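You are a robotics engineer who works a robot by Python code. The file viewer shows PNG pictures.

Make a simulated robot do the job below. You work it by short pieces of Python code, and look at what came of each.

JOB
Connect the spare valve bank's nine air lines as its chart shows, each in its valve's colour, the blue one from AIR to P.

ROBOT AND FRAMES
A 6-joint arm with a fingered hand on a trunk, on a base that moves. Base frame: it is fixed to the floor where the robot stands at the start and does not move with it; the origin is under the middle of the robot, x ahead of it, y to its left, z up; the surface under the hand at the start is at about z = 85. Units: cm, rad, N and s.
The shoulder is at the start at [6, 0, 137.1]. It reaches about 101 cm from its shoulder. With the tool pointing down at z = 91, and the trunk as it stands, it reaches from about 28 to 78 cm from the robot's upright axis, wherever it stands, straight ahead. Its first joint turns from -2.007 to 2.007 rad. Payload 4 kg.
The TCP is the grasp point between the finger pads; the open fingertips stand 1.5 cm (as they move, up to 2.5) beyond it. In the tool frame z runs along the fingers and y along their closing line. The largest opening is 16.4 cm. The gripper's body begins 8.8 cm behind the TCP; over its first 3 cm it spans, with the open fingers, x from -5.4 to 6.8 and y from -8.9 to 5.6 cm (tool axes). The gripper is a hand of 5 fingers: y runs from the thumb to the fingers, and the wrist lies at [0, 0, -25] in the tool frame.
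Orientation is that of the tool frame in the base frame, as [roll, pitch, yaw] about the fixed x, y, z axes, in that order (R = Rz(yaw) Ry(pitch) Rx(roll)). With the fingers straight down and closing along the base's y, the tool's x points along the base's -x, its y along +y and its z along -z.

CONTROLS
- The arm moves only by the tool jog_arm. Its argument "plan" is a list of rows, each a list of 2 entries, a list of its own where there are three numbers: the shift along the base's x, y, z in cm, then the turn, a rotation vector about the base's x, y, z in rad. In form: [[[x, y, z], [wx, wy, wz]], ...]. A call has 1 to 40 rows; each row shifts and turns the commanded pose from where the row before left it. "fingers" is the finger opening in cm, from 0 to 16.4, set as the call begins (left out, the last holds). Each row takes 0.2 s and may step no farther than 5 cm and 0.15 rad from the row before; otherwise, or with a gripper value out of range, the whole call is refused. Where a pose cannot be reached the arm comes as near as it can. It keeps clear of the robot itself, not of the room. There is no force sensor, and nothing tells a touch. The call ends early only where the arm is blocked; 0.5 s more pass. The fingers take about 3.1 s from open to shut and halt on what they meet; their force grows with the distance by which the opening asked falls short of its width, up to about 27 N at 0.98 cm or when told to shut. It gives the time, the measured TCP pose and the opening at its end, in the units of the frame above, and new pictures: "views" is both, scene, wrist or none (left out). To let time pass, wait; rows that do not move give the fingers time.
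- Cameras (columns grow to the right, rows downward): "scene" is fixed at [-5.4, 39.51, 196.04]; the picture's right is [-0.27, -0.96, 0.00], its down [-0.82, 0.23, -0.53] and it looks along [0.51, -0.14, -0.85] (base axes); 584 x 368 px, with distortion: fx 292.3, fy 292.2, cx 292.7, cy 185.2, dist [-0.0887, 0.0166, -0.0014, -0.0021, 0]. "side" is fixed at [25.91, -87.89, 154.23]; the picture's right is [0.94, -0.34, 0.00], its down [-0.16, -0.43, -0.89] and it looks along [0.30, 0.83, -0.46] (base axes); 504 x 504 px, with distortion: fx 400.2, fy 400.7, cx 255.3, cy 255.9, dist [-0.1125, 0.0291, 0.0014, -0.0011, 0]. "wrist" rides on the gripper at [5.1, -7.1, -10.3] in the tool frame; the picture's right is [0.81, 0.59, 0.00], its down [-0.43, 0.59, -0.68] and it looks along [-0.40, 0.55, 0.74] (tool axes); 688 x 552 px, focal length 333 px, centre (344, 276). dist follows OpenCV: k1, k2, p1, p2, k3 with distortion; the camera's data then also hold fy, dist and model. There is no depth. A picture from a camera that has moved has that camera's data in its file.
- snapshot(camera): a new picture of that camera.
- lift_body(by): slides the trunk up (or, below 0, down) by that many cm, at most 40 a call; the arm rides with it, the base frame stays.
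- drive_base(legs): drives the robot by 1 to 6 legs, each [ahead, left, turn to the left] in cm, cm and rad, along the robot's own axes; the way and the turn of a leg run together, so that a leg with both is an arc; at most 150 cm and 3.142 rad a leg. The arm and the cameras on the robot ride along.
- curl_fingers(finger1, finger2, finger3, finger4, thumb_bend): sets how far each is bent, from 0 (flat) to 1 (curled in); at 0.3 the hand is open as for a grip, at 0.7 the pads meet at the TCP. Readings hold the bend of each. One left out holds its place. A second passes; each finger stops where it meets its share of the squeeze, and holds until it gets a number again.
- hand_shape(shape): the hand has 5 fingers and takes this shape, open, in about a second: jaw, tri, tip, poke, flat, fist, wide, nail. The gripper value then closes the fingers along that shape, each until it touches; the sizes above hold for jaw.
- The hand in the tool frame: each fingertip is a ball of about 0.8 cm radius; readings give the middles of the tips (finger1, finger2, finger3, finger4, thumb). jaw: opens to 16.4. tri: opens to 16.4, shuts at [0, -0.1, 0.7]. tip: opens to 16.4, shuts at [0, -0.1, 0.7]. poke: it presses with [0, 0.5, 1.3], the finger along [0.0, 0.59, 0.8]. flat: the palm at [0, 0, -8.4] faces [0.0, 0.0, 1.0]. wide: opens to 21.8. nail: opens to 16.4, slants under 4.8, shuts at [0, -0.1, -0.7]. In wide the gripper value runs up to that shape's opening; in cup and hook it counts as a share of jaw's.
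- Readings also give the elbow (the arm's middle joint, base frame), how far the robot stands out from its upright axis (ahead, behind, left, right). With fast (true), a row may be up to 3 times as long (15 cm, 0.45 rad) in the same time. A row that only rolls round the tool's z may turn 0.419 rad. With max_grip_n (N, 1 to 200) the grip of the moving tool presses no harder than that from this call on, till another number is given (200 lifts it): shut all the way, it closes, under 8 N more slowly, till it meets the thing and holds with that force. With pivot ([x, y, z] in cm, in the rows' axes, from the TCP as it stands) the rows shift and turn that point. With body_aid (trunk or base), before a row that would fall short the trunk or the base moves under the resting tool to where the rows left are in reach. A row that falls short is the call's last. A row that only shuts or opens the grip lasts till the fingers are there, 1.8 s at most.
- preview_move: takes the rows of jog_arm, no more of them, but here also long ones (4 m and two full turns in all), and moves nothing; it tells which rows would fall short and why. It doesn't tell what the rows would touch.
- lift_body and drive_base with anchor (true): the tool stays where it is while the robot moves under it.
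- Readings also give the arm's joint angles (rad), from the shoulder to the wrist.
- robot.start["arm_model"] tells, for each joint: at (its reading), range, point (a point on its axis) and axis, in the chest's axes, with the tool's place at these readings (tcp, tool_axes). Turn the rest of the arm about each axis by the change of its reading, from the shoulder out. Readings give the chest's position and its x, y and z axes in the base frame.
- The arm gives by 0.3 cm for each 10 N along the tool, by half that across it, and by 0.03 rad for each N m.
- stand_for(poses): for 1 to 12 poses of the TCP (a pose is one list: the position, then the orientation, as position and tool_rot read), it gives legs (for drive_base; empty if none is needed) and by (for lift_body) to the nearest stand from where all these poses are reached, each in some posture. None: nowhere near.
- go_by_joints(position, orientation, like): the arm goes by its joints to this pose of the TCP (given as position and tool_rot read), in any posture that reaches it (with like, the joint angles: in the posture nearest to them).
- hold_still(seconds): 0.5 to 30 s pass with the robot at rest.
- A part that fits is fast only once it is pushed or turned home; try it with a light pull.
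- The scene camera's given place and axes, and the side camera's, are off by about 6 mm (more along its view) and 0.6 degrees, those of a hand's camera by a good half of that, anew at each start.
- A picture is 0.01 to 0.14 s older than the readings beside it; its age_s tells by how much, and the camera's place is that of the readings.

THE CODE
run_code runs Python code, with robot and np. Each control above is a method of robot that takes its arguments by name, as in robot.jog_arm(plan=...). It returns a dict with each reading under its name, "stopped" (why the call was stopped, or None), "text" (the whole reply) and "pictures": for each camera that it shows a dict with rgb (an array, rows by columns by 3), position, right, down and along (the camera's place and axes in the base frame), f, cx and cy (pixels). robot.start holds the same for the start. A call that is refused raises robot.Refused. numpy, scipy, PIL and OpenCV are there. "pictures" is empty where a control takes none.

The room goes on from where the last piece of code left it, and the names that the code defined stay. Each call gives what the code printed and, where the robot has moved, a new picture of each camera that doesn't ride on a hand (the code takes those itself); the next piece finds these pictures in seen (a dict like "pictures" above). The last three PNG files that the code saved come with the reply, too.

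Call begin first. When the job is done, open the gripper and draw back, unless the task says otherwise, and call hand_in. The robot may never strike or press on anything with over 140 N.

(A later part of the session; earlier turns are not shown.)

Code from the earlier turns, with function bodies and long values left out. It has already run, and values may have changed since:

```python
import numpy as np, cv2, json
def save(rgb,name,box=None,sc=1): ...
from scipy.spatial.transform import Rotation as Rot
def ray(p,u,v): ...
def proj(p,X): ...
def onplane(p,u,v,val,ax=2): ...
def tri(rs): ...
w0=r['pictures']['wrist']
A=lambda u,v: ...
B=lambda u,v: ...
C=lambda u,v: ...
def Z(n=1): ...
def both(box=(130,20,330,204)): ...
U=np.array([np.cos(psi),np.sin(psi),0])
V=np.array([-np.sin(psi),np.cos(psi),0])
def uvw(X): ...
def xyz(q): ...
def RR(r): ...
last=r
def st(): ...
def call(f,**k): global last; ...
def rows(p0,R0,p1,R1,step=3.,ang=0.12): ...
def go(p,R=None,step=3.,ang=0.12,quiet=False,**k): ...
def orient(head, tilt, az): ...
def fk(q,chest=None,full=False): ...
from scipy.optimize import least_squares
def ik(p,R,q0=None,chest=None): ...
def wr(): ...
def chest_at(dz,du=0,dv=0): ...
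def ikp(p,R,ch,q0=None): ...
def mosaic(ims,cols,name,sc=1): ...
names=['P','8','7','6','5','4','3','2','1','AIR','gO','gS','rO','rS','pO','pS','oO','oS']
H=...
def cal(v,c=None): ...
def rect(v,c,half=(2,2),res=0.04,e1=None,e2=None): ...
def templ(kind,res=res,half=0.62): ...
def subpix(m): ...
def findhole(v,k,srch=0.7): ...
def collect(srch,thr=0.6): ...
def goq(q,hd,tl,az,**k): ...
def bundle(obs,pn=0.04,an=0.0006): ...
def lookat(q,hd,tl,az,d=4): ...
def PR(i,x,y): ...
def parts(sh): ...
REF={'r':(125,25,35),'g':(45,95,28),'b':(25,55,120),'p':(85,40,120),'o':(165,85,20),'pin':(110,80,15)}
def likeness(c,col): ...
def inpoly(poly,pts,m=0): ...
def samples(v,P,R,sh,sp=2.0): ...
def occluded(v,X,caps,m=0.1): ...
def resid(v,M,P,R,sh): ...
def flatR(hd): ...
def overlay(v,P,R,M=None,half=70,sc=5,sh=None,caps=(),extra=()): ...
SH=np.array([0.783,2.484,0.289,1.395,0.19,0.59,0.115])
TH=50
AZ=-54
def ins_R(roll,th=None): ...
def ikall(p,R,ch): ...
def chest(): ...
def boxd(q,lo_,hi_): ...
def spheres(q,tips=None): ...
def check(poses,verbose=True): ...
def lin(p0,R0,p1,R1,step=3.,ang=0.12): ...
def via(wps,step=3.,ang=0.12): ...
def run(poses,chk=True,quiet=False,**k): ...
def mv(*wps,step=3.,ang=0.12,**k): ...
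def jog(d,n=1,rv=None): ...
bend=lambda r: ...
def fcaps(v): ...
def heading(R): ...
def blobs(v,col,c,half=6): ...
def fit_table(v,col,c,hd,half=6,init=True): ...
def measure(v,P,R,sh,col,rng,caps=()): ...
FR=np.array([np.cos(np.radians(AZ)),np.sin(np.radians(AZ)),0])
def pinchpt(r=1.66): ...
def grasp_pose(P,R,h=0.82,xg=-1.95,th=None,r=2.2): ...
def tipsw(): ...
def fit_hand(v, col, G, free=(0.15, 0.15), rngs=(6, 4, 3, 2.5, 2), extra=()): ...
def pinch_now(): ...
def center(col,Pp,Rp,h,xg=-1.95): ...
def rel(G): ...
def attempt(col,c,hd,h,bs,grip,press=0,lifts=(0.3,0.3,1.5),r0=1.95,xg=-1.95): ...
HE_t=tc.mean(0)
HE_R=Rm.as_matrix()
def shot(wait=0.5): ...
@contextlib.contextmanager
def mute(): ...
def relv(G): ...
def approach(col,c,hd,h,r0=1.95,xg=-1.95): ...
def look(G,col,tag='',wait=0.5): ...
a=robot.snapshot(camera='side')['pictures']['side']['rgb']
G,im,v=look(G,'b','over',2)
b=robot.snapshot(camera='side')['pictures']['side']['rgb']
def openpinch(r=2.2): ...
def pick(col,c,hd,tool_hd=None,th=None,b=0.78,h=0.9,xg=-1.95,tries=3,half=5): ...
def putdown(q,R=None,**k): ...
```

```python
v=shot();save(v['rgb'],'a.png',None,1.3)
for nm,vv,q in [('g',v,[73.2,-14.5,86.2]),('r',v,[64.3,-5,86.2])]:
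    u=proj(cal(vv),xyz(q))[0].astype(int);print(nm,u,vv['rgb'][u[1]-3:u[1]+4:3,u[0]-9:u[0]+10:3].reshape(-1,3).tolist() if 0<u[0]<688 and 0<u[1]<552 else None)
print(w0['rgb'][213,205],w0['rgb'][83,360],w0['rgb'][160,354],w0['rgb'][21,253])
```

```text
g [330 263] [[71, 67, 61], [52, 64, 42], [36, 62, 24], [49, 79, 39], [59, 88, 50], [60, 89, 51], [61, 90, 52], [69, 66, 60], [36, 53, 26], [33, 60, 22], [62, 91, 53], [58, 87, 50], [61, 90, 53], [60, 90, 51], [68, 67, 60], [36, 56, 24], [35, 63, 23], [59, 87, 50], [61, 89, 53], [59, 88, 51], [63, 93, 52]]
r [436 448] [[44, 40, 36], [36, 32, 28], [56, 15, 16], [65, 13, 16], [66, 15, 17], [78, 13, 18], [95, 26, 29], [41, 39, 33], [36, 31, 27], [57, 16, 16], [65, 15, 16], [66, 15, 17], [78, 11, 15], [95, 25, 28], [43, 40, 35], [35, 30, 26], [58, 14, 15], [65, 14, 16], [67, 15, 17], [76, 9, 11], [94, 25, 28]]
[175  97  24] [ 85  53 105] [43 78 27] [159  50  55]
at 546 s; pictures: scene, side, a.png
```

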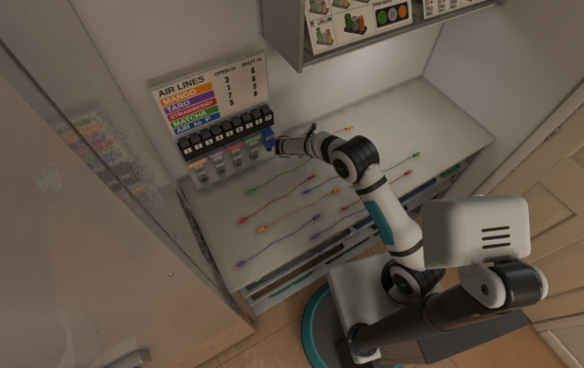

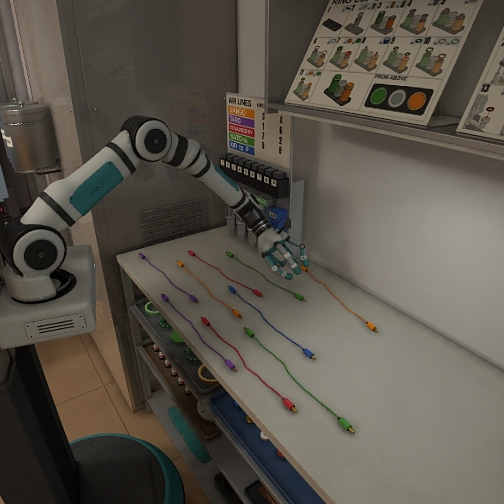

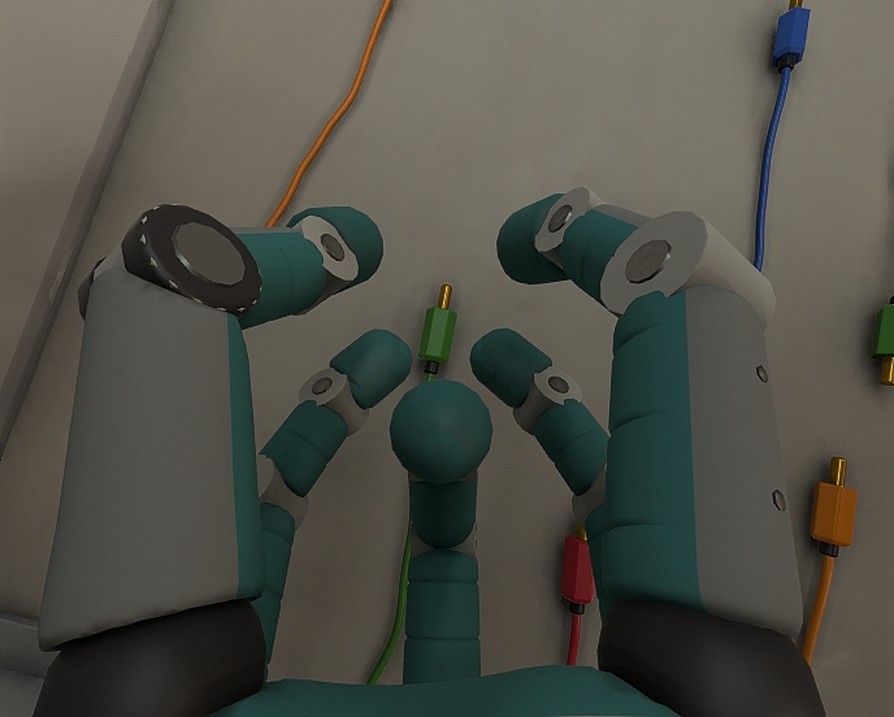

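```python
REF.update({'g':(55,88,44),'p':(85,55,108),'r':(130,38,44),'o':(160,92,30)})
G=pick('g',[73.2,-14.5],-86,tool_hd=-76)
mv((xyz([68,-25,89]),orient(-88,TH,AZ)),(xyz([67,-44,88.5]),orient(-90,TH,AZ)),step=1.5)
putdown([67,-45])
```

```text
plug [ 73.02 -16.31 -86.76  85.69] n 78 med 0.12
    open [-1.92  1.64  0.39  0.11]
    closed along,side,above,pitch [-1.91  1.08  0.62  3.92] plug z 86.12 tip h [1.67 1.58] 0.7 0.7
    lifted along,side,above,pitch [-1.89  1.08  0.57  5.27] plug z 87.86 tip h [3.44 3.35] 0.7 0.7
  check ok e 0.00 jump 0.03 j4..6 [-1.2   0.87 -1.71] [-1.12  1.   -1.52] {('table', 'tip'): 2.3}
  at [ 66.94 -44.16  88.25] err [-0.06 -0.16 -0.25] 0.007 q [-1.21, 0.867, -1.698]
  check ok e 0.00 jump 0.03 j4..6 [-1.22  0.86 -1.7 ] [-1.22  0.86 -1.7 ] {('table', 'tip'): 1.0}
  at [ 66.96 -44.85  87.27] err [-0.04  0.15  0.07] 0.003 q [-1.215, 0.86, -1.703]
at 565 s; pictures: scene, side, pick0.png
```

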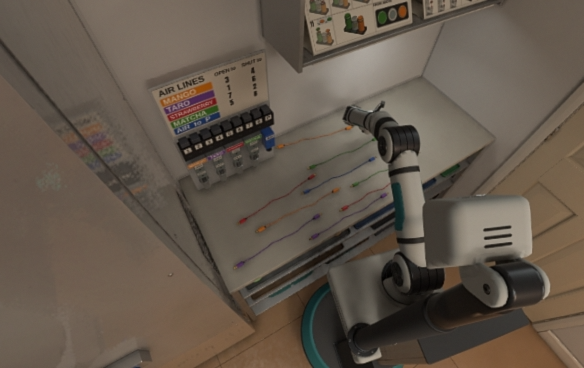

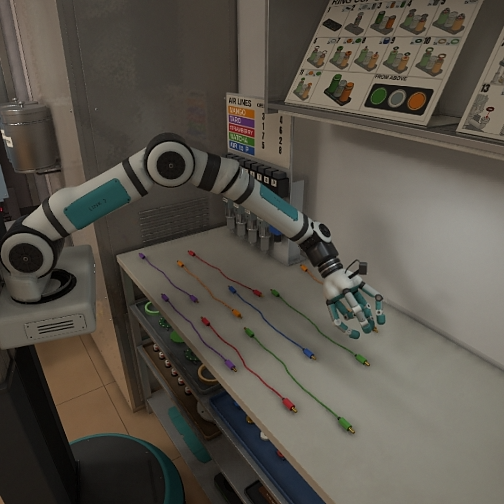

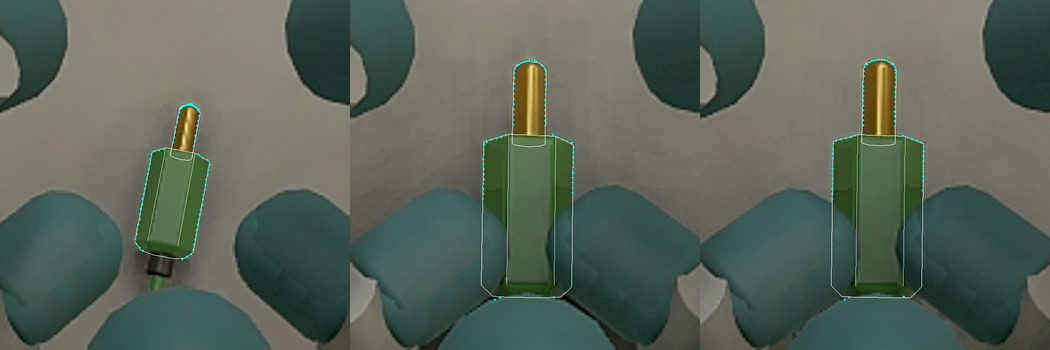

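```python
def top(name='top.png',pics=None,u=(34,92),vv=(-62,48),rs=0.11):
    ims=[]
    for cam in ('scene','side'):
        p=robot.snapshot(camera=cam)['pictures'][cam]
        c=xyz([np.mean(u),np.mean(vv),85.9]);im=rect(p,c,((vv[1]-vv[0])/2,(u[1]-u[0])/2),rs,-V,-U)
        im=np.ascontiguousarray((255*(im/255.)**0.8).astype(np.uint8));h,w=im.shape[:2]
        for a in range(40,95,10):
            y=int((u[1]-a)/rs);cv2.putText(im,str(a),(2,y+4),0,0.45,(255,255,0),1)
            for b in range(-60,50,10):
                x=int((vv[1]-b)/rs);cv2.drawMarker(im,(x,y),(255,255,255),cv2.MARKER_CROSS,5,1)
                if a==40: cv2.putText(im,str(b),(x-10,h-4),0,0.45,(255,255,0),1)
        ims.append(im)
    mosaic(ims,1,name)
def qfor(p,R,j6=None,ch=None):
    sols=ikall(p,R,ch or chest())
    if not sols: raise RuntimeError('no IK')
    j6=last['joint angles'][6] if j6 is None else j6
    return min(sols,key=lambda q:abs(q[6]-j6))
def jpath(p,R,j6=None,mids=(),step=3.,ang=0.13):
    q0=np.array(last['joint angles']);q1=qfor(p,R,j6);p0,R0=st()
    pts=np.array([p0]+[np.array(m) for m in mids]+[p]);L=np.r_[0,np.cumsum(np.linalg.norm(np.diff(pts,axis=0),axis=1)+1e-6)]
    Rs=[fk(q0+(q1-q0)*t)[1] for t in np.linspace(0,1,21)]
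    A=max(np.linalg.norm(Rot.from_matrix(b@a.T).as_rotvec()) for a,b in zip(Rs,Rs[1:]))*20
    n=int(np.ceil(max(L[-1]/step,A/ang,1)));out=[]
    for i in range(1,n+1):
        t=i/n;out.append((np.array([np.interp(t*L[-1],L,pts[:,k]) for k in range(3)]),fk(q0+(q1-q0)*t)[1] if i<n else R))
    return out
def trunk(dz,anchor=True):
    by=137.05+dz-last['chest position'][2]
    if abs(by)>0.7: call('lift_body',by=float(by),anchor=anchor)
jog([0,0,10],4)
top()
for dz in (-30,-45,-55): print(dz,[np.round(q,2).tolist() for q in ikall(xyz([57,0,86]),orient(88,TH,AZ),chest_at(dz))],[np.round(q,2).tolist() for q in ikall(xyz([71,-9,86]),orient(88,TH,AZ),chest_at(dz))],[np.round(q,2).tolist() for q in ikall(xyz([50.7,-20,86]),orient(88,TH,AZ),chest_at(dz))])
```

```text
-30 [[0.07, 0.7, 0.0, 1.78, 0.91, 1.19, 0.05]] [] []
-45 [[0.07, 0.43, 0.0, 1.76, 0.84, 1.38, 0.28]] [] []
-55 [] [] []
at 567 s; pictures: scene, side, top.png
```

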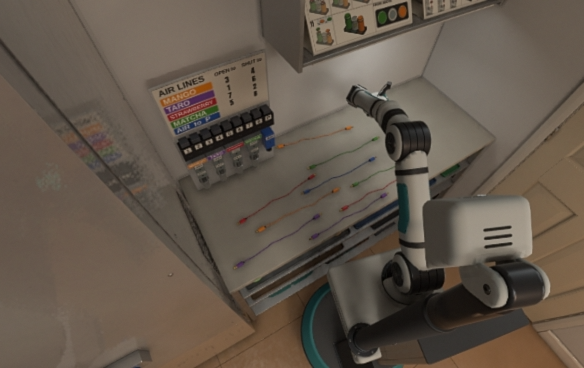

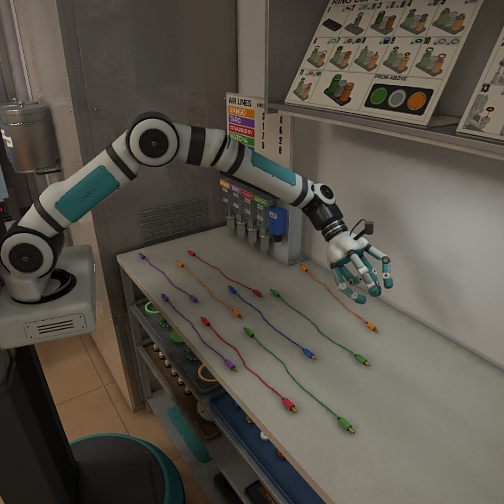

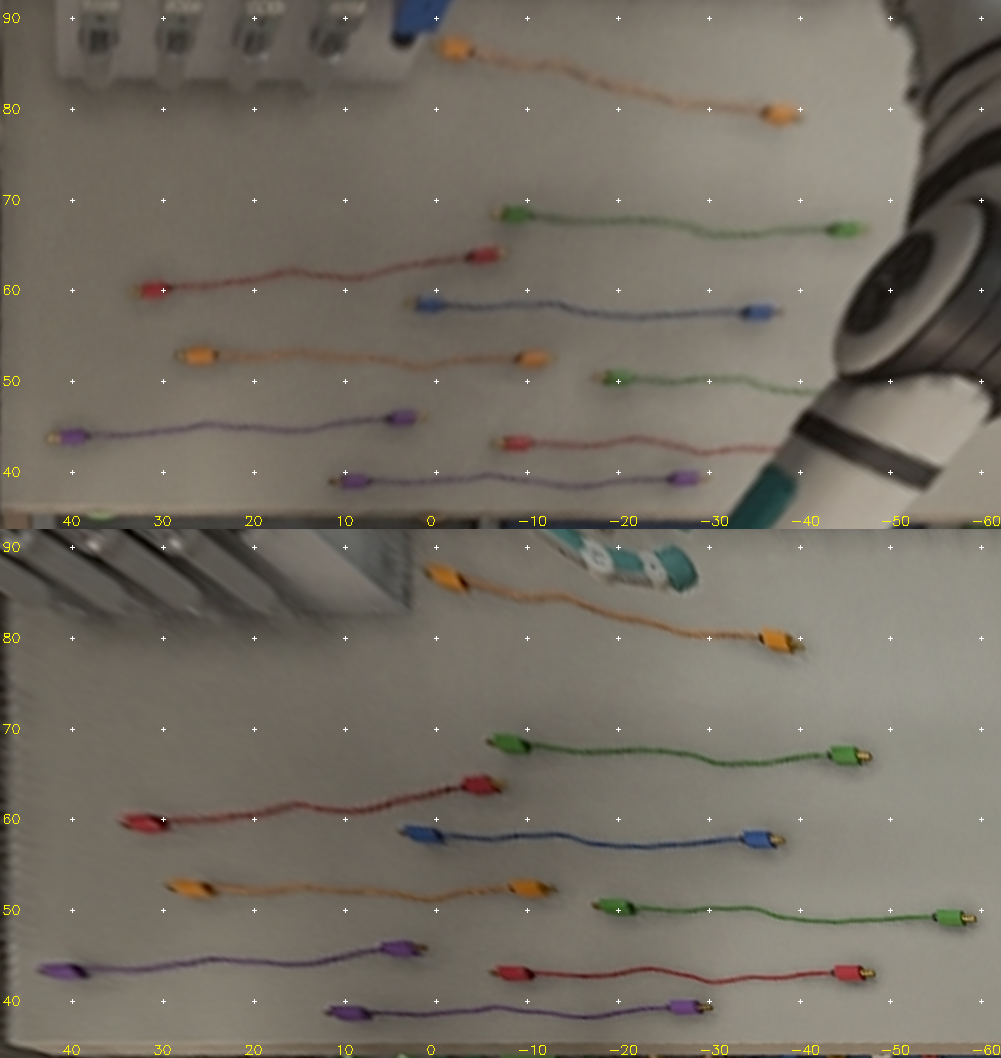

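```python
run(jpath(xyz([58,-1,104]),orient(85,TH,AZ),0.0))
trunk(-30)
mv((xyz([58.4,-0.5,94]),orient(85,TH,AZ)))
G=pick('b',[58.5,1],85)
```

```text
check ok e 0.00 jump 0.09 j4..6 [-0.96  0.99 -1.92] [0.89 1.38 0.19] {('shelf', 'wrist'): 2.4}
  at [ 57.94  -1.   103.93] err [-0.06 -0.   -0.07] 0.003 q [0.885, 1.269, 0.19]
  check ok e 0.00 jump 0.04 j4..6 [0.86 1.26 0.2 ] [0.89 1.37 0.31] {}
  at [58.4  -0.32 93.74] err [ 0.    0.18 -0.26] 0.004 q [0.897, 1.258, 0.195]
  plug [58.43  1.77 86.41 85.69] n 70 med 0.08
    open [-1.99  1.76  0.17 -0.04]
    closed along,side,above,pitch [-1.91  1.1   0.51  0.73] plug z 86.03 tip h [1.61 1.42] 0.7 0.7
    lifted along,side,above,pitch [-1.91  1.1   0.63  2.84] plug z 87.75 tip h [3.41 3.22] 0.7 0.7
at 587 s; pictures: scene, side, pick0.png
```

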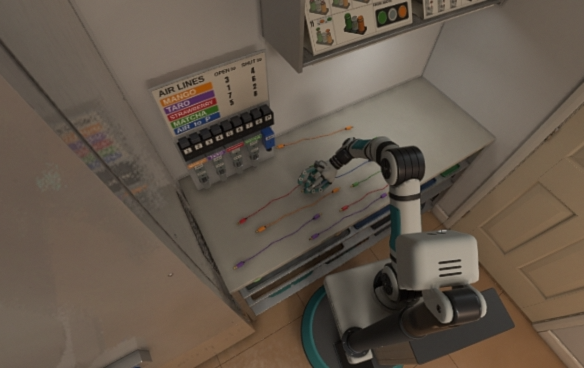

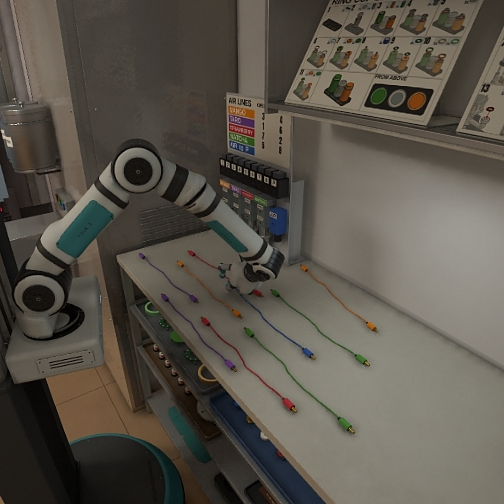

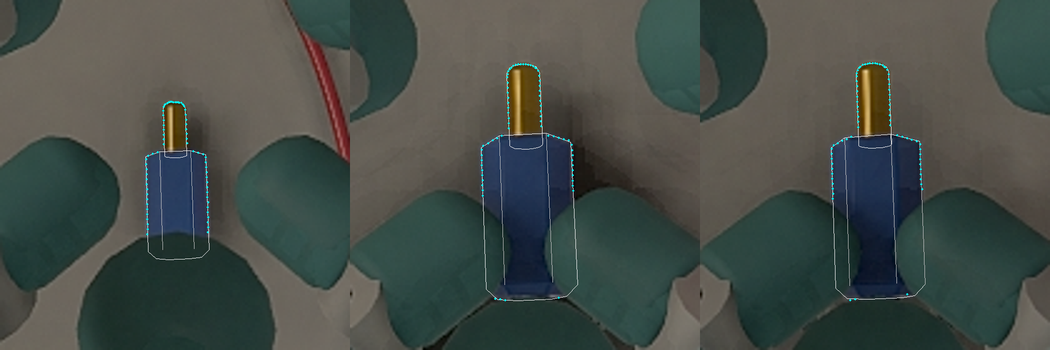

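```python
def align_R(R,G,axis=None):
    a=R@G[1][:,0];ax=UA if axis is None else axis
    c=np.cross(a,ax);return Rot.from_rotvec(c/max(np.linalg.norm(c),1e-9)*np.arctan2(np.linalg.norm(c),a@ax)).as_matrix()@R
UA=xyz([1,-0.002,0]);UA/=np.linalg.norm(UA)
def tip_t(G): return G[0]+G[1][:,0]*SH[3]
def ins_pose(k,G,d,roll):
    R=align_R(ins_R(roll),G);return xyz(H[k])-UA*d-R@tip_t(G),R
def locate(v,srch=0.45,verbose=True):
    # refine camera pose against the holes; returns the view with a corrected pose
    vc=cal(v);ob=[];caps=fcaps(v)
    for k in names:
        if k in PLUGGED: continue
        if occluded(vc,xyz(H[k])[None],caps,0.35)[0]: continue
        o=findhole(vc,k,srch)
        if o and o[1]>(0.6 if len(k)==1 else 0.72): ob.append((k,o[0],o[1]))
    def mk(x):
        dR=Rot.from_rotvec(x[3:]).as_matrix();o=dict(v);P=v['P']+x[:3];R=dR@v['R'];M=R@HE_R
        o.update(P=P,R=R,position=P+R@HE_t,right=M[:,0],down=M[:,1],along=M[:,2]);return o
    if not ob:
        if verbose: print('    no holes seen')
        return v
    Xs=xyz(np.array([H[a[0]] for a in ob]));UV=np.array([a[1] for a in ob])
    o=least_squares(lambda x:np.r_[(proj(cal(mk(x)),Xs)-UV).ravel()/0.2,x[:3]/0.07,x[3:]/0.0012],np.zeros(6),loss='soft_l1')
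    if verbose: print('    holes',[a[0] for a in ob],'res %.2f'%(abs(o.fun[:-6]).max()*.2),'shift',uvw(o.x[:3]))
    return mk(o.x)
PLUGGED=set()
def hole_marks(k): 
    a=np.arange(8)*np.pi/4
    return [xyz(H[k])]
def sight(k,G,col,fit=True):
    v=locate(shot())
    if fit:
        with mute(): G,im=fit_hand(v,col,G,extra=hole_marks(k))
    else: im=overlay(cal(v),v['P']+v['R']@G[0],v['R']@G[1],extra=hole_marks(k))
    e=uvw(v['P']+v['R']@tip_t(G))-H[k];a=uvw(v['R']@G[1][:,0])
    print('    tip-hole',e,'yaw %.1f pitch %.1f'%(np.degrees(a[1]),np.degrees(a[2])),'grip',relv(G),'tip_t',tip_t(G))
    return G,e,im,v
mv((xyz([57,10,92]),None),(xyz([56.5,23,93]),None),step=1.5);G,im,v=look(G,'b','dragged')
mv((xyz([60,14,101]),orient(45,TH,AZ)),step=1.5,ang=0.08)
trunk(-48)
G,im,v=look(G,'b','turned')
p,R=ins_pose('AIR',G,8,-8);mv((p,R),step=1.5,ang=0.08)
G,e,im1,v=sight('AIR',G,'b')
p,R=ins_pose('AIR',G,3,-8);mv((p,R),step=1.5,ang=0.08)
G,e,im2,v=sight('AIR',G,'b')
mosaic([im1,im2],2,'a.png');save(v['rgb'],'b.png',None,1.5)
```

```text
check ok e 0.00 jump 0.03 j4..6 [0.92 0.97 0.13] [1.16 1.2  0.3 ] {}
  at [56.28 23.06 93.02] err [-0.22  0.06  0.02] 0.003 q [1.159, 0.967, 0.298]
    dragged along,side,above,pitch [-1.95  1.08  0.72  5.38] plug z 92.14 tip h [7.65 7.59] 0.7 0.7
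  check ok e 0.00 jump 0.06 j4..6 [1.2  0.55 0.32] [1.41 0.93 0.61] {}
  at [ 60.08  13.98 101.  ] err [ 0.08 -0.02  0.  ] 0.008 q [1.388, 0.553, 0.618]
    turned along,side,above,pitch [-1.98  1.05  0.75  7.89] plug z 100.17 tip h [15.76 15.72] 0.7 0.7
  check ok e 0.00 jump 0.15 j4..6 [0.  0.6 1.4] [0.8  0.73 2.71] {}
  at [ 67.25   6.17 102.72] err [ 0.06 -0.08  0.07] 0.011 q [-0.012, 0.646, 2.733]
    holes ['AIR', 'gS', 'rS'] res 0.04 shift [-0.12  0.07 -0.1 ]
    tip-hole [-8.07 -0.03  0.16] yaw -1.5 pitch 3.2 grip [-1.94  1.05  0.76 10.86] tip_t [ 1.08 -1.58  3.07]
  check ok e 0.00 jump 0.06 j4..6 [0.01 0.67 2.66] [0.05 0.75 2.71] {}
  at [ 72.14   6.15 102.48] err [-0.11 -0.08 -0.19] 0.007 q [0.051, 0.756, 2.662]
    holes ['AIR', 'gO', 'rS'] res 0.07 shift [-0.07  0.17 -0.01]
    tip-hole [-3.19  0.15 -0.19] yaw -0.2 pitch 0.2 grip [-1.93  1.05  0.77 11.28] tip_t [ 1.09 -1.59  3.06]
at 602 s; pictures: scene, side, a.png, b.png
```

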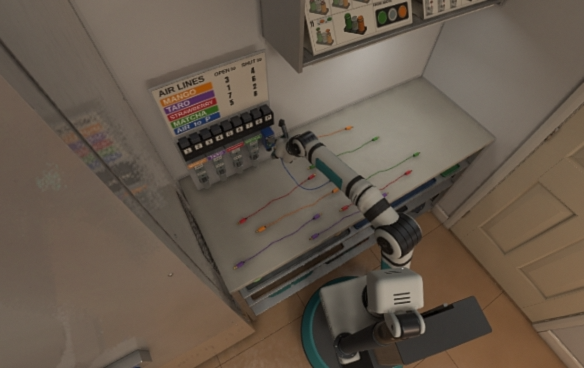

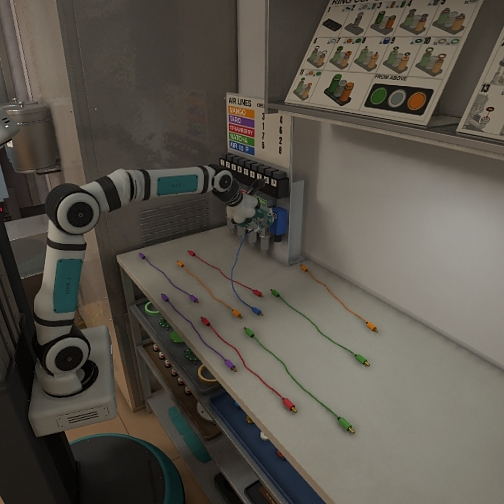

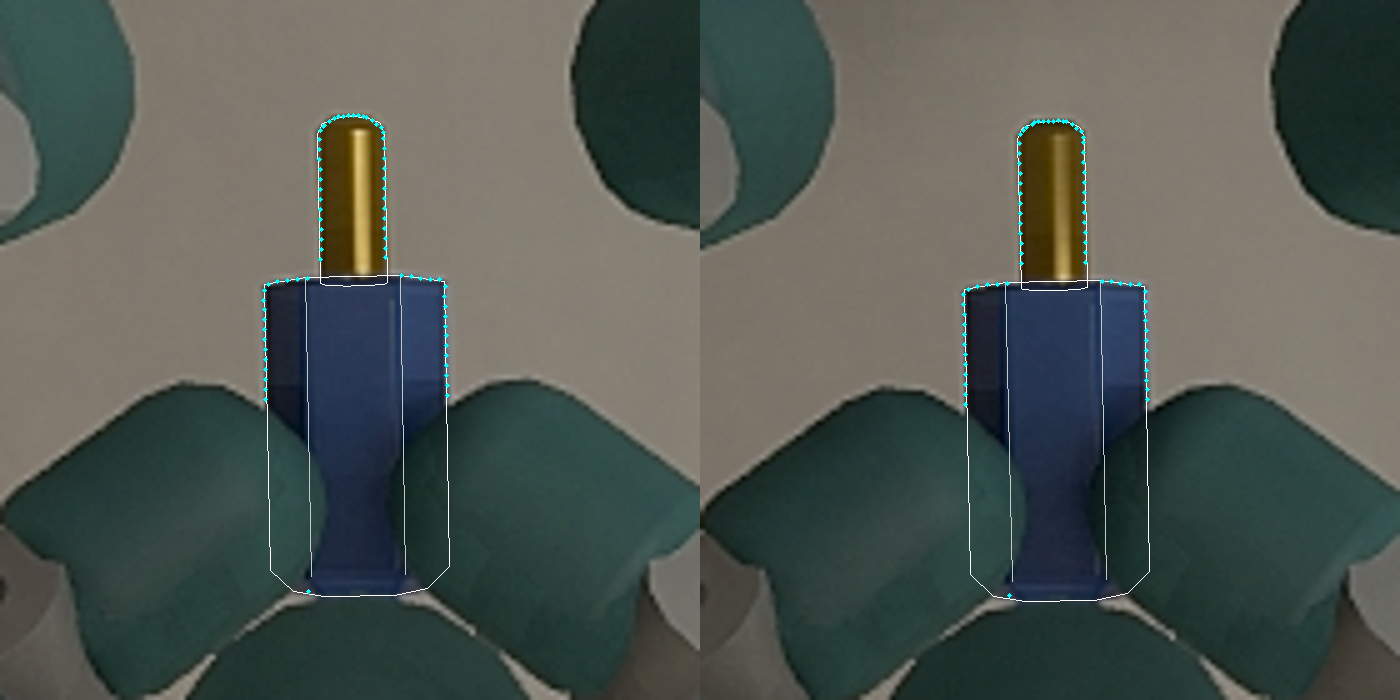

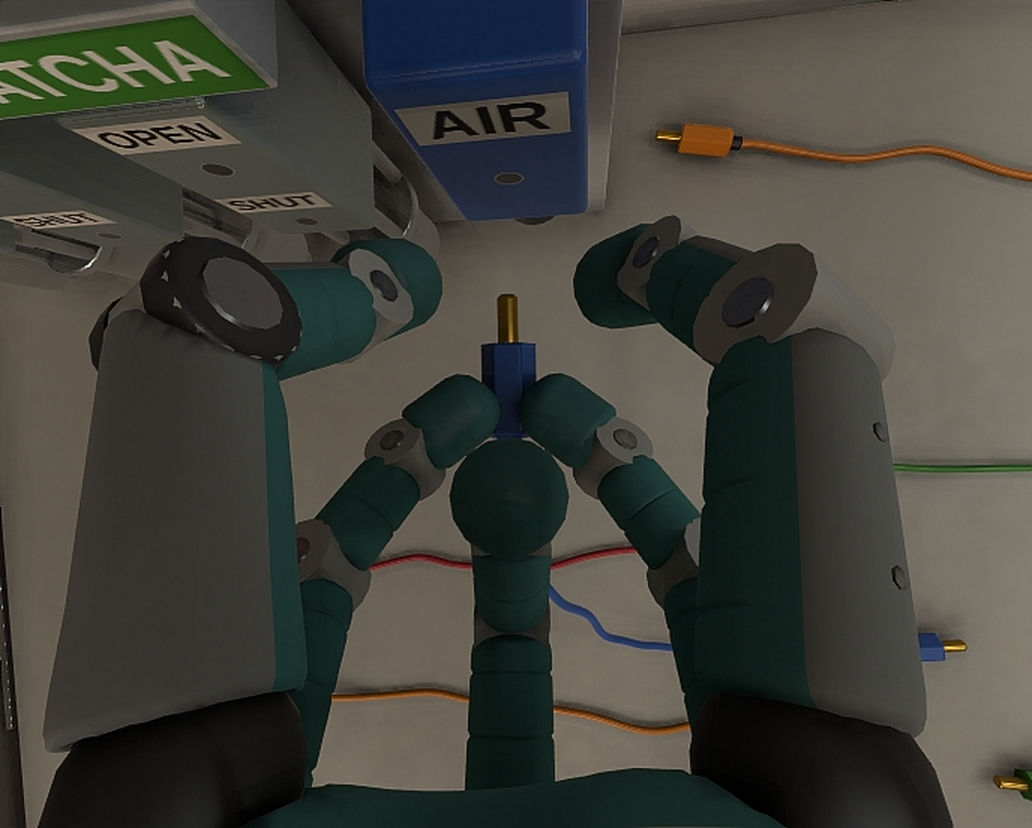

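```python
call('curl_fingers',finger1=bend(2.9),thumb_bend=bend(2.9))
def servo(k,G,col,d,tol=0.05,n=4,fit=True):
    for i in range(n):
        G,e,im,v=sight(k,G,col,fit)
        c=-e-[d,0,0]
        if abs(c[1:]).max()<tol and abs(c[0])<0.15: break
        if i<n-1: jog(c,2)
    return G,e,im,v
G,e,im1,v=servo('AIR',G,'b',1.5,n=2)
print('cam',uvw(cal(v)['position']))
G,e,im2,v=servo('AIR',G,'b',0.5)
print('cam',uvw(cal(v)['position']))
mosaic([im1,im2],2,'a.png')
```

```text
holes ['AIR', 'gO', 'gS', 'rS'] res 0.09 shift [-0.07  0.17 -0.01]
    tip-hole [-3.19  0.14 -0.18] yaw -0.3 pitch 0.3 grip [-1.93  1.05  0.77 11.41] tip_t [ 1.09 -1.59  3.05]
    holes ['AIR', 'gO', 'gS'] res 0.23 shift [-0.13  0.15 -0.  ]
    tip-hole [-1.54 -0.06 -0.03] yaw -0.3 pitch 0.0 grip [-1.93  1.05  0.77 11.1 ] tip_t [ 1.09 -1.58  3.07]
cam [ 74.55   4.03 115.83]
    holes ['AIR', 'gO', 'gS'] res 0.35 shift [-0.13  0.15 -0.01]
    tip-hole [-1.56 -0.09  0.2 ] yaw -1.6 pitch 8.7 grip [-1.79  1.05  1.03 19.94] tip_t [ 1.17 -1.69  2.87]
    no holes seen
    tip-hole [-0.35 -0.1   0.04] yaw -2.2 pitch 11.4 grip [-1.72  1.05  1.12 22.68] tip_t [ 1.18 -1.69  2.81]
    no holes seen
    tip-hole [-0.51  0.12  0.01] yaw -2.0 pitch 10.1 grip [-1.75  1.05  1.08 21.42] tip_t [ 1.17 -1.69  2.84]
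    no holes seen
    tip-hole [-0.49 -0.19  0.02] yaw -2.1 pitch 10.7 grip [-1.74  1.05  1.09 21.93] tip_t [ 1.18 -1.7   2.82]
cam [ 75.64   3.97 115.6 ]
at 609 s; pictures: scene, side, a.png
```

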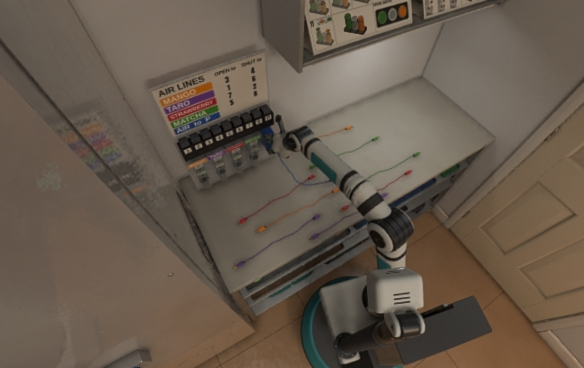

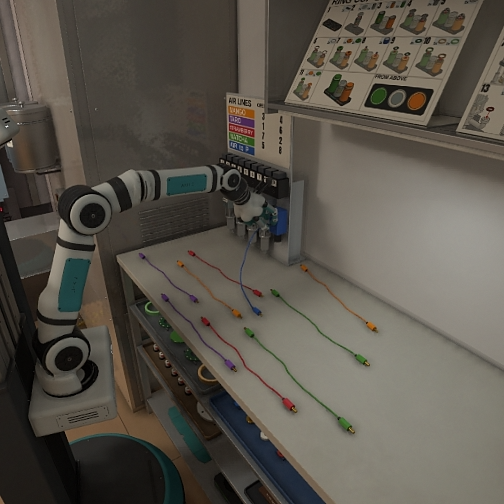

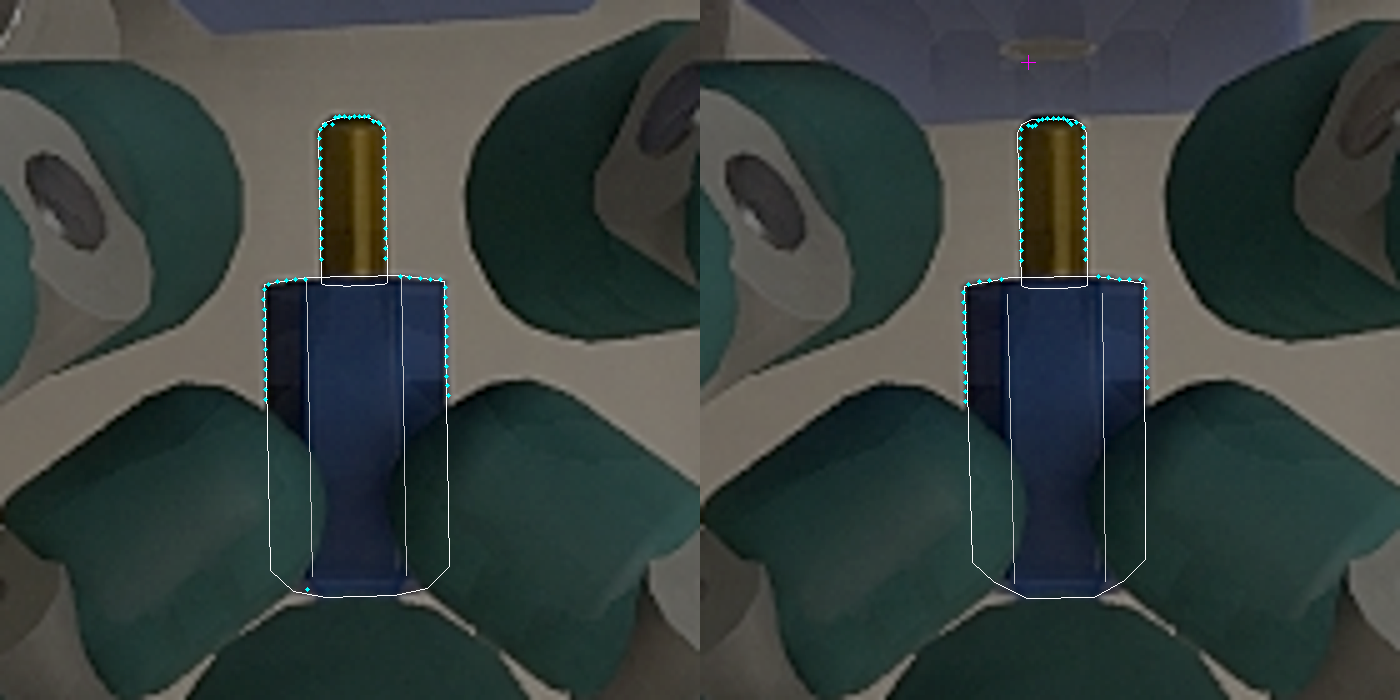

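```python
def pivotG(G,deg,about):
    ax=np.cross(G[1][:,0],FR*np.sin(np.radians(TH))-np.array([0,0,np.cos(np.radians(TH))]));ax/=np.linalg.norm(ax)
    Q=Rot.from_rotvec(ax*np.radians(deg)).as_matrix();return (about+Q@(G[0]-about),Q@G[1])
G=pivotG(G,11.2-relv(G)[3],tip_t(G));G=(G[0]+np.array([1.09,-1.585,3.06])-tip_t(G),G[1]);print(relv(G))
SHIFT=xyz([-0.12,0.16,0.0])
def shifted(v,d):
    o=dict(v);o['P']=v['P']+d;o['position']=v['position']+d;return o
def peek(k,G,col):
    v=shifted(shot(),SHIFT);e=uvw(v['P']+v['R']@tip_t(G))-H[k]
    im=overlay(cal(v),v['P']+v['R']@G[0],v['R']@G[1],extra=hole_marks(k))
    print('    tip-hole',e,'tips',last['fingertips'][1],last['fingertips'][3]);return e,im,v
ims=[]
e,im,v=peek('AIR',G,'b');jog(-e-[0.3,0,0],2)
e,im,v=peek('AIR',G,'b');ims.append(im)
jog([0.35,-e[1]*0.7,-e[2]*0.7],2);e,im,v=peek('AIR',G,'b');ims.append(im)
jog([0.3,0,0],2);e,im,v=peek('AIR',G,'b');ims.append(im)
mosaic(ims,3,'a.png',0.9)
```

```text
[-1.93  1.05  0.76 11.2 ]
    tip-hole [-0.56  0.01 -0.25] tips [0.72, 0.73, 0.38] [-1.01, -0.47, 0.38]
    tip-hole [-0.33  0.07 -0.07] tips [0.72, 0.73, 0.38] [-1.01, -0.47, 0.38]
    tip-hole [0.   0.01 0.11] tips [0.72, 0.73, 0.38] [-1.01, -0.47, 0.38]
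    tip-hole [0.33 0.04 0.05] tips [0.7, 0.77, 0.37] [-0.98, -0.42, 0.46]
at 613 s; pictures: scene, side, a.png
```

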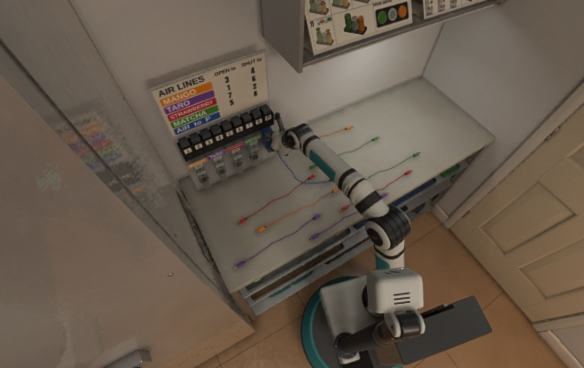

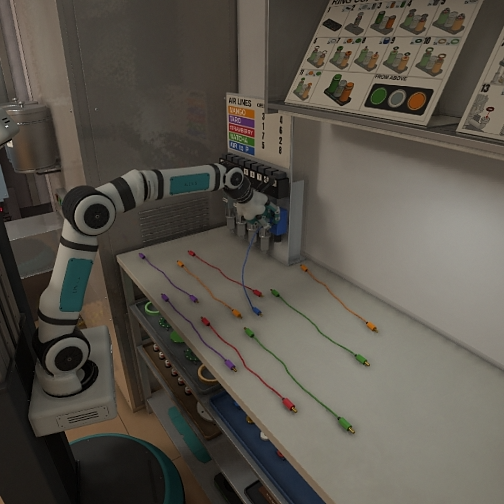

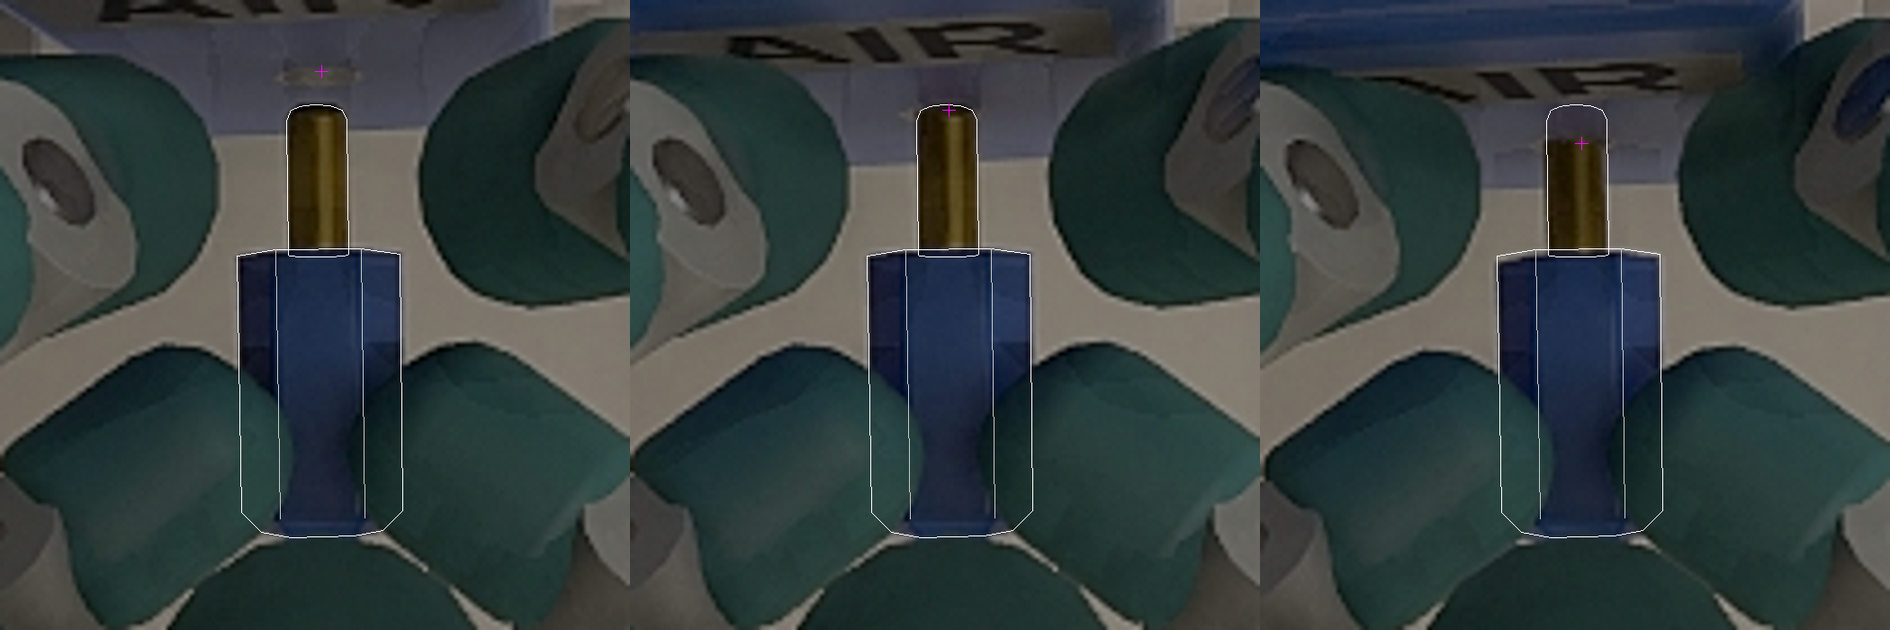

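```python
def lean(deg,fwd=0,n=4):
    p,R=st();pv_=pinch_now();up=R@(FR*np.sin(np.radians(TH))-np.array([0,0,np.cos(np.radians(TH))]))
    pv_=pv_-up*0.4
    ax=np.cross(UA,up);ax/=np.linalg.norm(ax)   # turning about +ax lifts the tool's nose = hand leans back
    rv=ax*np.radians(deg)
    return call('jog_arm',plan=[[(UA*fwd/n).tolist(),(rv/n).tolist()]]*n,pivot=(pv_-p).tolist())
def theta():
    return np.degrees(np.arcsin(st()[1][:,2]@UA))
ims=[]
call('curl_fingers',finger1=bend(2.1),thumb_bend=bend(2.1))
jog([0.3,0,0],2);e,im,v=peek('AIR',G,'b');ims.append(im);print(theta(),uvw(pinch_now())-H['AIR'])
lean(9,0.1);e,im,v=peek('AIR',G,'b');ims.append(im);print(theta(),uvw(pinch_now())-H['AIR'])
mosaic(ims,3,'a.png',0.9)
```

```text
tip-hole [0.55 0.05 0.14] tips [0.63, 0.78, 0.4] [-1.08, -0.27, 0.44]
38.96597232617155 [-2.69 -0.12  0.72]
    tip-hole [ 0.69 -0.01  0.53] tips [0.69, 0.96, 0.4] [-1.13, -0.24, 0.44]
47.76570317922983 [-2.72 -0.27  0.55]
at 617 s; pictures: scene, side, a.png
```

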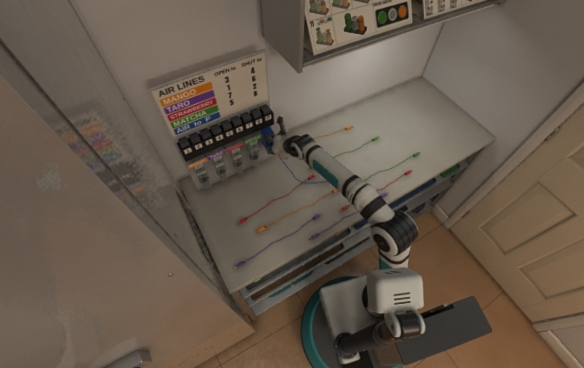

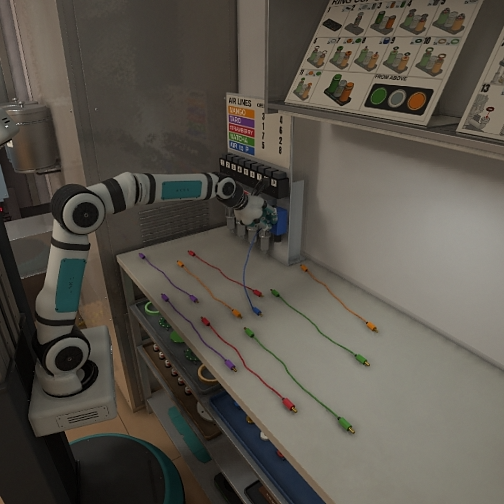

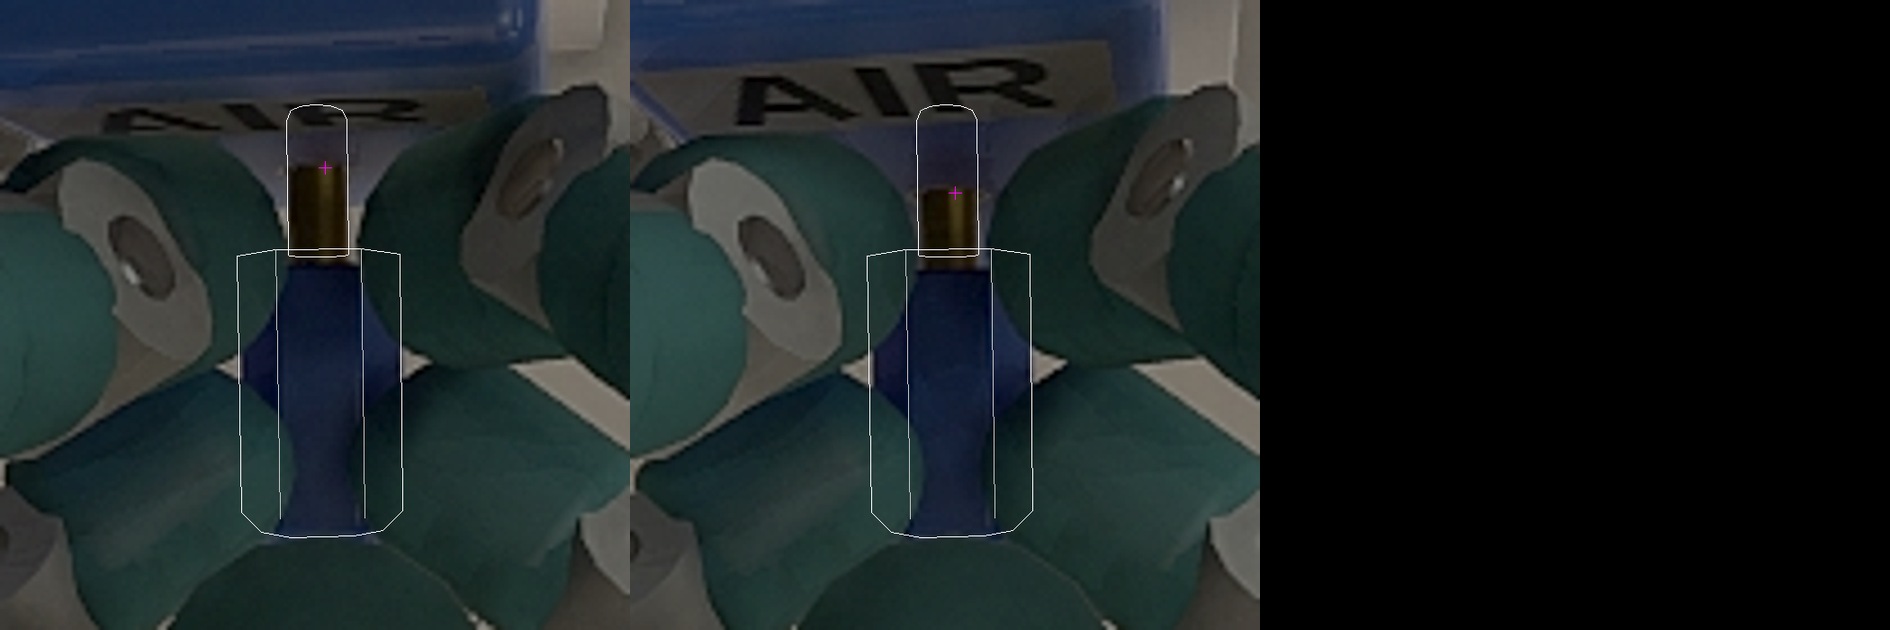

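```python
ims=[]
call('curl_fingers',finger1=bend(1.6),thumb_bend=bend(1.6))
for i in range(4):
    jog([0.3,0.02,0.02],2);e,im,v=peek('AIR',G,'b');ims.append(im);print(uvw(pinch_now())-H['AIR'],last['fingertips'][0],last['fingertips'][4])
mosaic(ims,4,'a.png',0.7)
```

```text
tip-hole [ 0.99 -0.02  0.64] tips [0.57, 0.93, 0.55] [-1.13, -0.25, 0.57]
[-2.3  -0.14  0.56] [1.51, -0.48, 0.7] [-0.02, -1.53, 0.67]
    tip-hole [1.12 0.07 0.79] tips [0.66, 0.99, 0.44] [-1.21, -0.17, 0.51]
[-2.3  -0.09  0.75] [1.51, -0.48, 0.7] [-0.02, -1.53, 0.67]
    tip-hole [1.25 0.08 0.71] tips [0.47, 1.1, 0.51] [-1.21, -0.17, 0.51]
[-2.17 -0.08  0.58] [1.51, -0.48, 0.7] [-0.02, -1.53, 0.67]
    tip-hole [1.4  0.11 0.7 ] tips [0.47, 1.1, 0.51] [-1.18, -0.17, 0.57]
[-2.01 -0.    0.58] [1.5, -0.36, 0.61] [0.0, -1.55, 0.52]
at 623 s; pictures: scene, side, a.png
```

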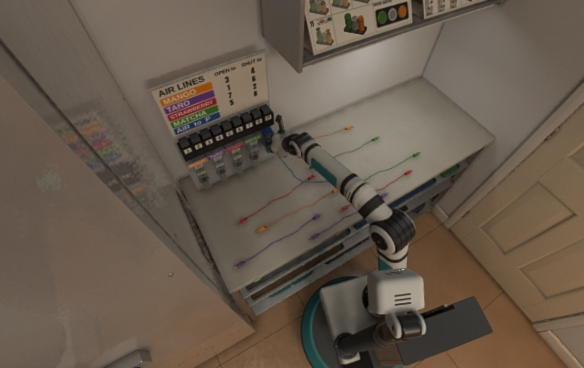

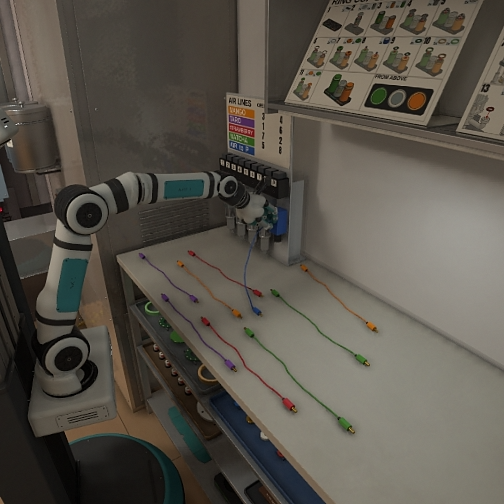

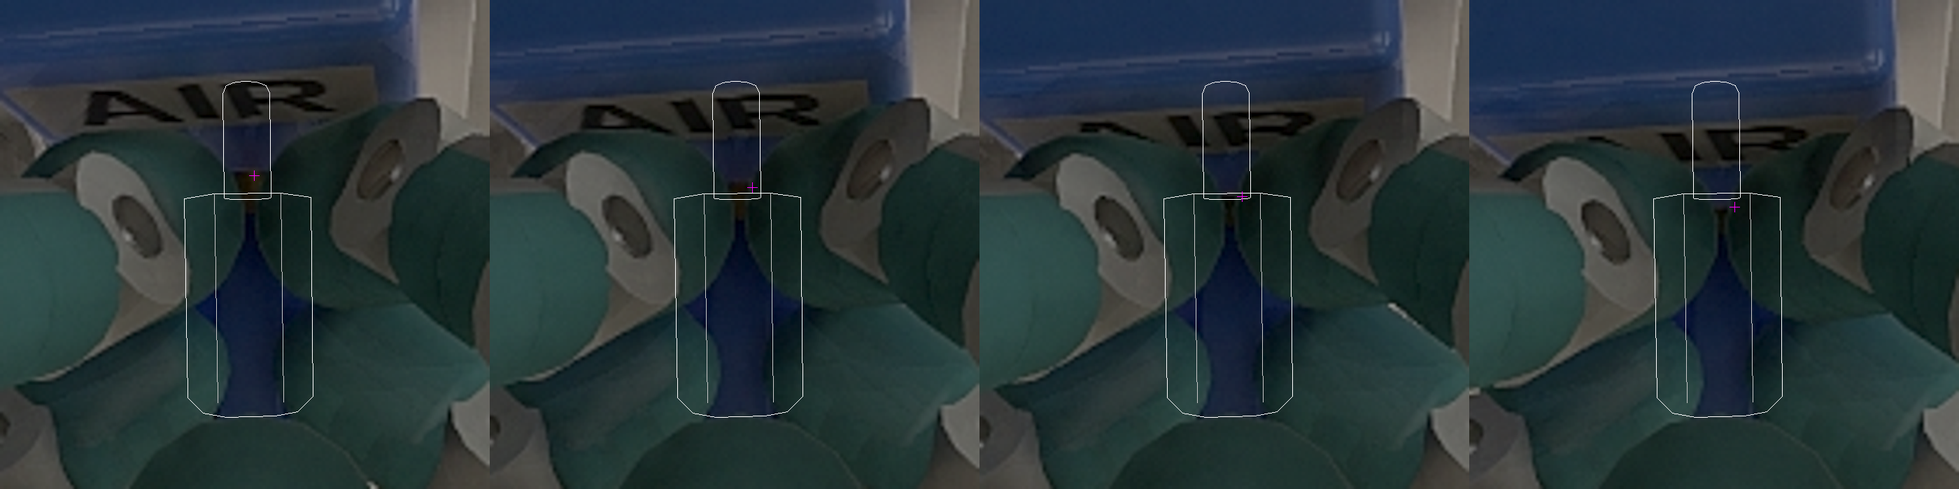

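```python
jog([-0.55,0,0],2);print(uvw(pinch_now())-H['AIR'])
call('curl_fingers',finger2=bend(2.3),finger4=bend(2.3))
jog([-1.5,0,0.3],2)
call('curl_fingers',finger1=bend(3.2),thumb_bend=bend(3.2))
def seat(k,col,v=None,gap0=0.1,roll0=None,verbose=True):
    # fit a plug that sits in port k: gap, roll, small offsets and tilt
    if v is None: v=locate(shot(),verbose=verbose)
    vc=cal(v);caps=fcaps(v);best=None
    def pose(x):
        R=Rot.from_rotvec(xyz([0,x[4],x[5]])).as_matrix()@Rot.from_rotvec(UA*x[3]).as_matrix()@flatR(0)
        return xyz(H[k]+[0,x[1],x[2]])-R[:,0]*x[0],R
    for r0 in ([0,0.35,-0.35] if roll0 is None else [roll0]):
        x=np.array([gap0,0,0,r0,0,0.])
        for rng in (6,4,2.5,2):
            M=[m for m in measure(vc,*pose(x),SH,col,rng,caps) if m[0]==0]
            o=least_squares(lambda x:np.r_[resid(vc,M,*pose(x),SH)/0.3,x[1:3]/0.06,x[4:]/0.06,(x[0]-gap0)/1,(x[3]-r0)/0.5],x,loss='soft_l1');x=o.x
        sc_=len(M)-o.cost
        if best is None or sc_>best[0]: best=(sc_,x,M)
    sc_,x,M=best
    if verbose: print('    seat gap %.2f'%x[0],'off',x[1:3],'roll,pitch,yaw',np.degrees(x[3:]),'n',len(M))
    return x,overlay(vc,*pose(x),M,extra=hole_marks(k)),v
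PLUGGED.add('AIR')
x,im,v=seat('AIR','b');save(im,'a.png');save(v['rgb'],'b.png',None,1.5)
```

```text
[-1.98 -0.06  0.71]
    no holes seen
    seat gap 0.35 off [-0.08  0.01] roll,pitch,yaw [ 6.85  1.57 -0.46] n 68
at 628 s; pictures: scene, side, a.png, b.png
```

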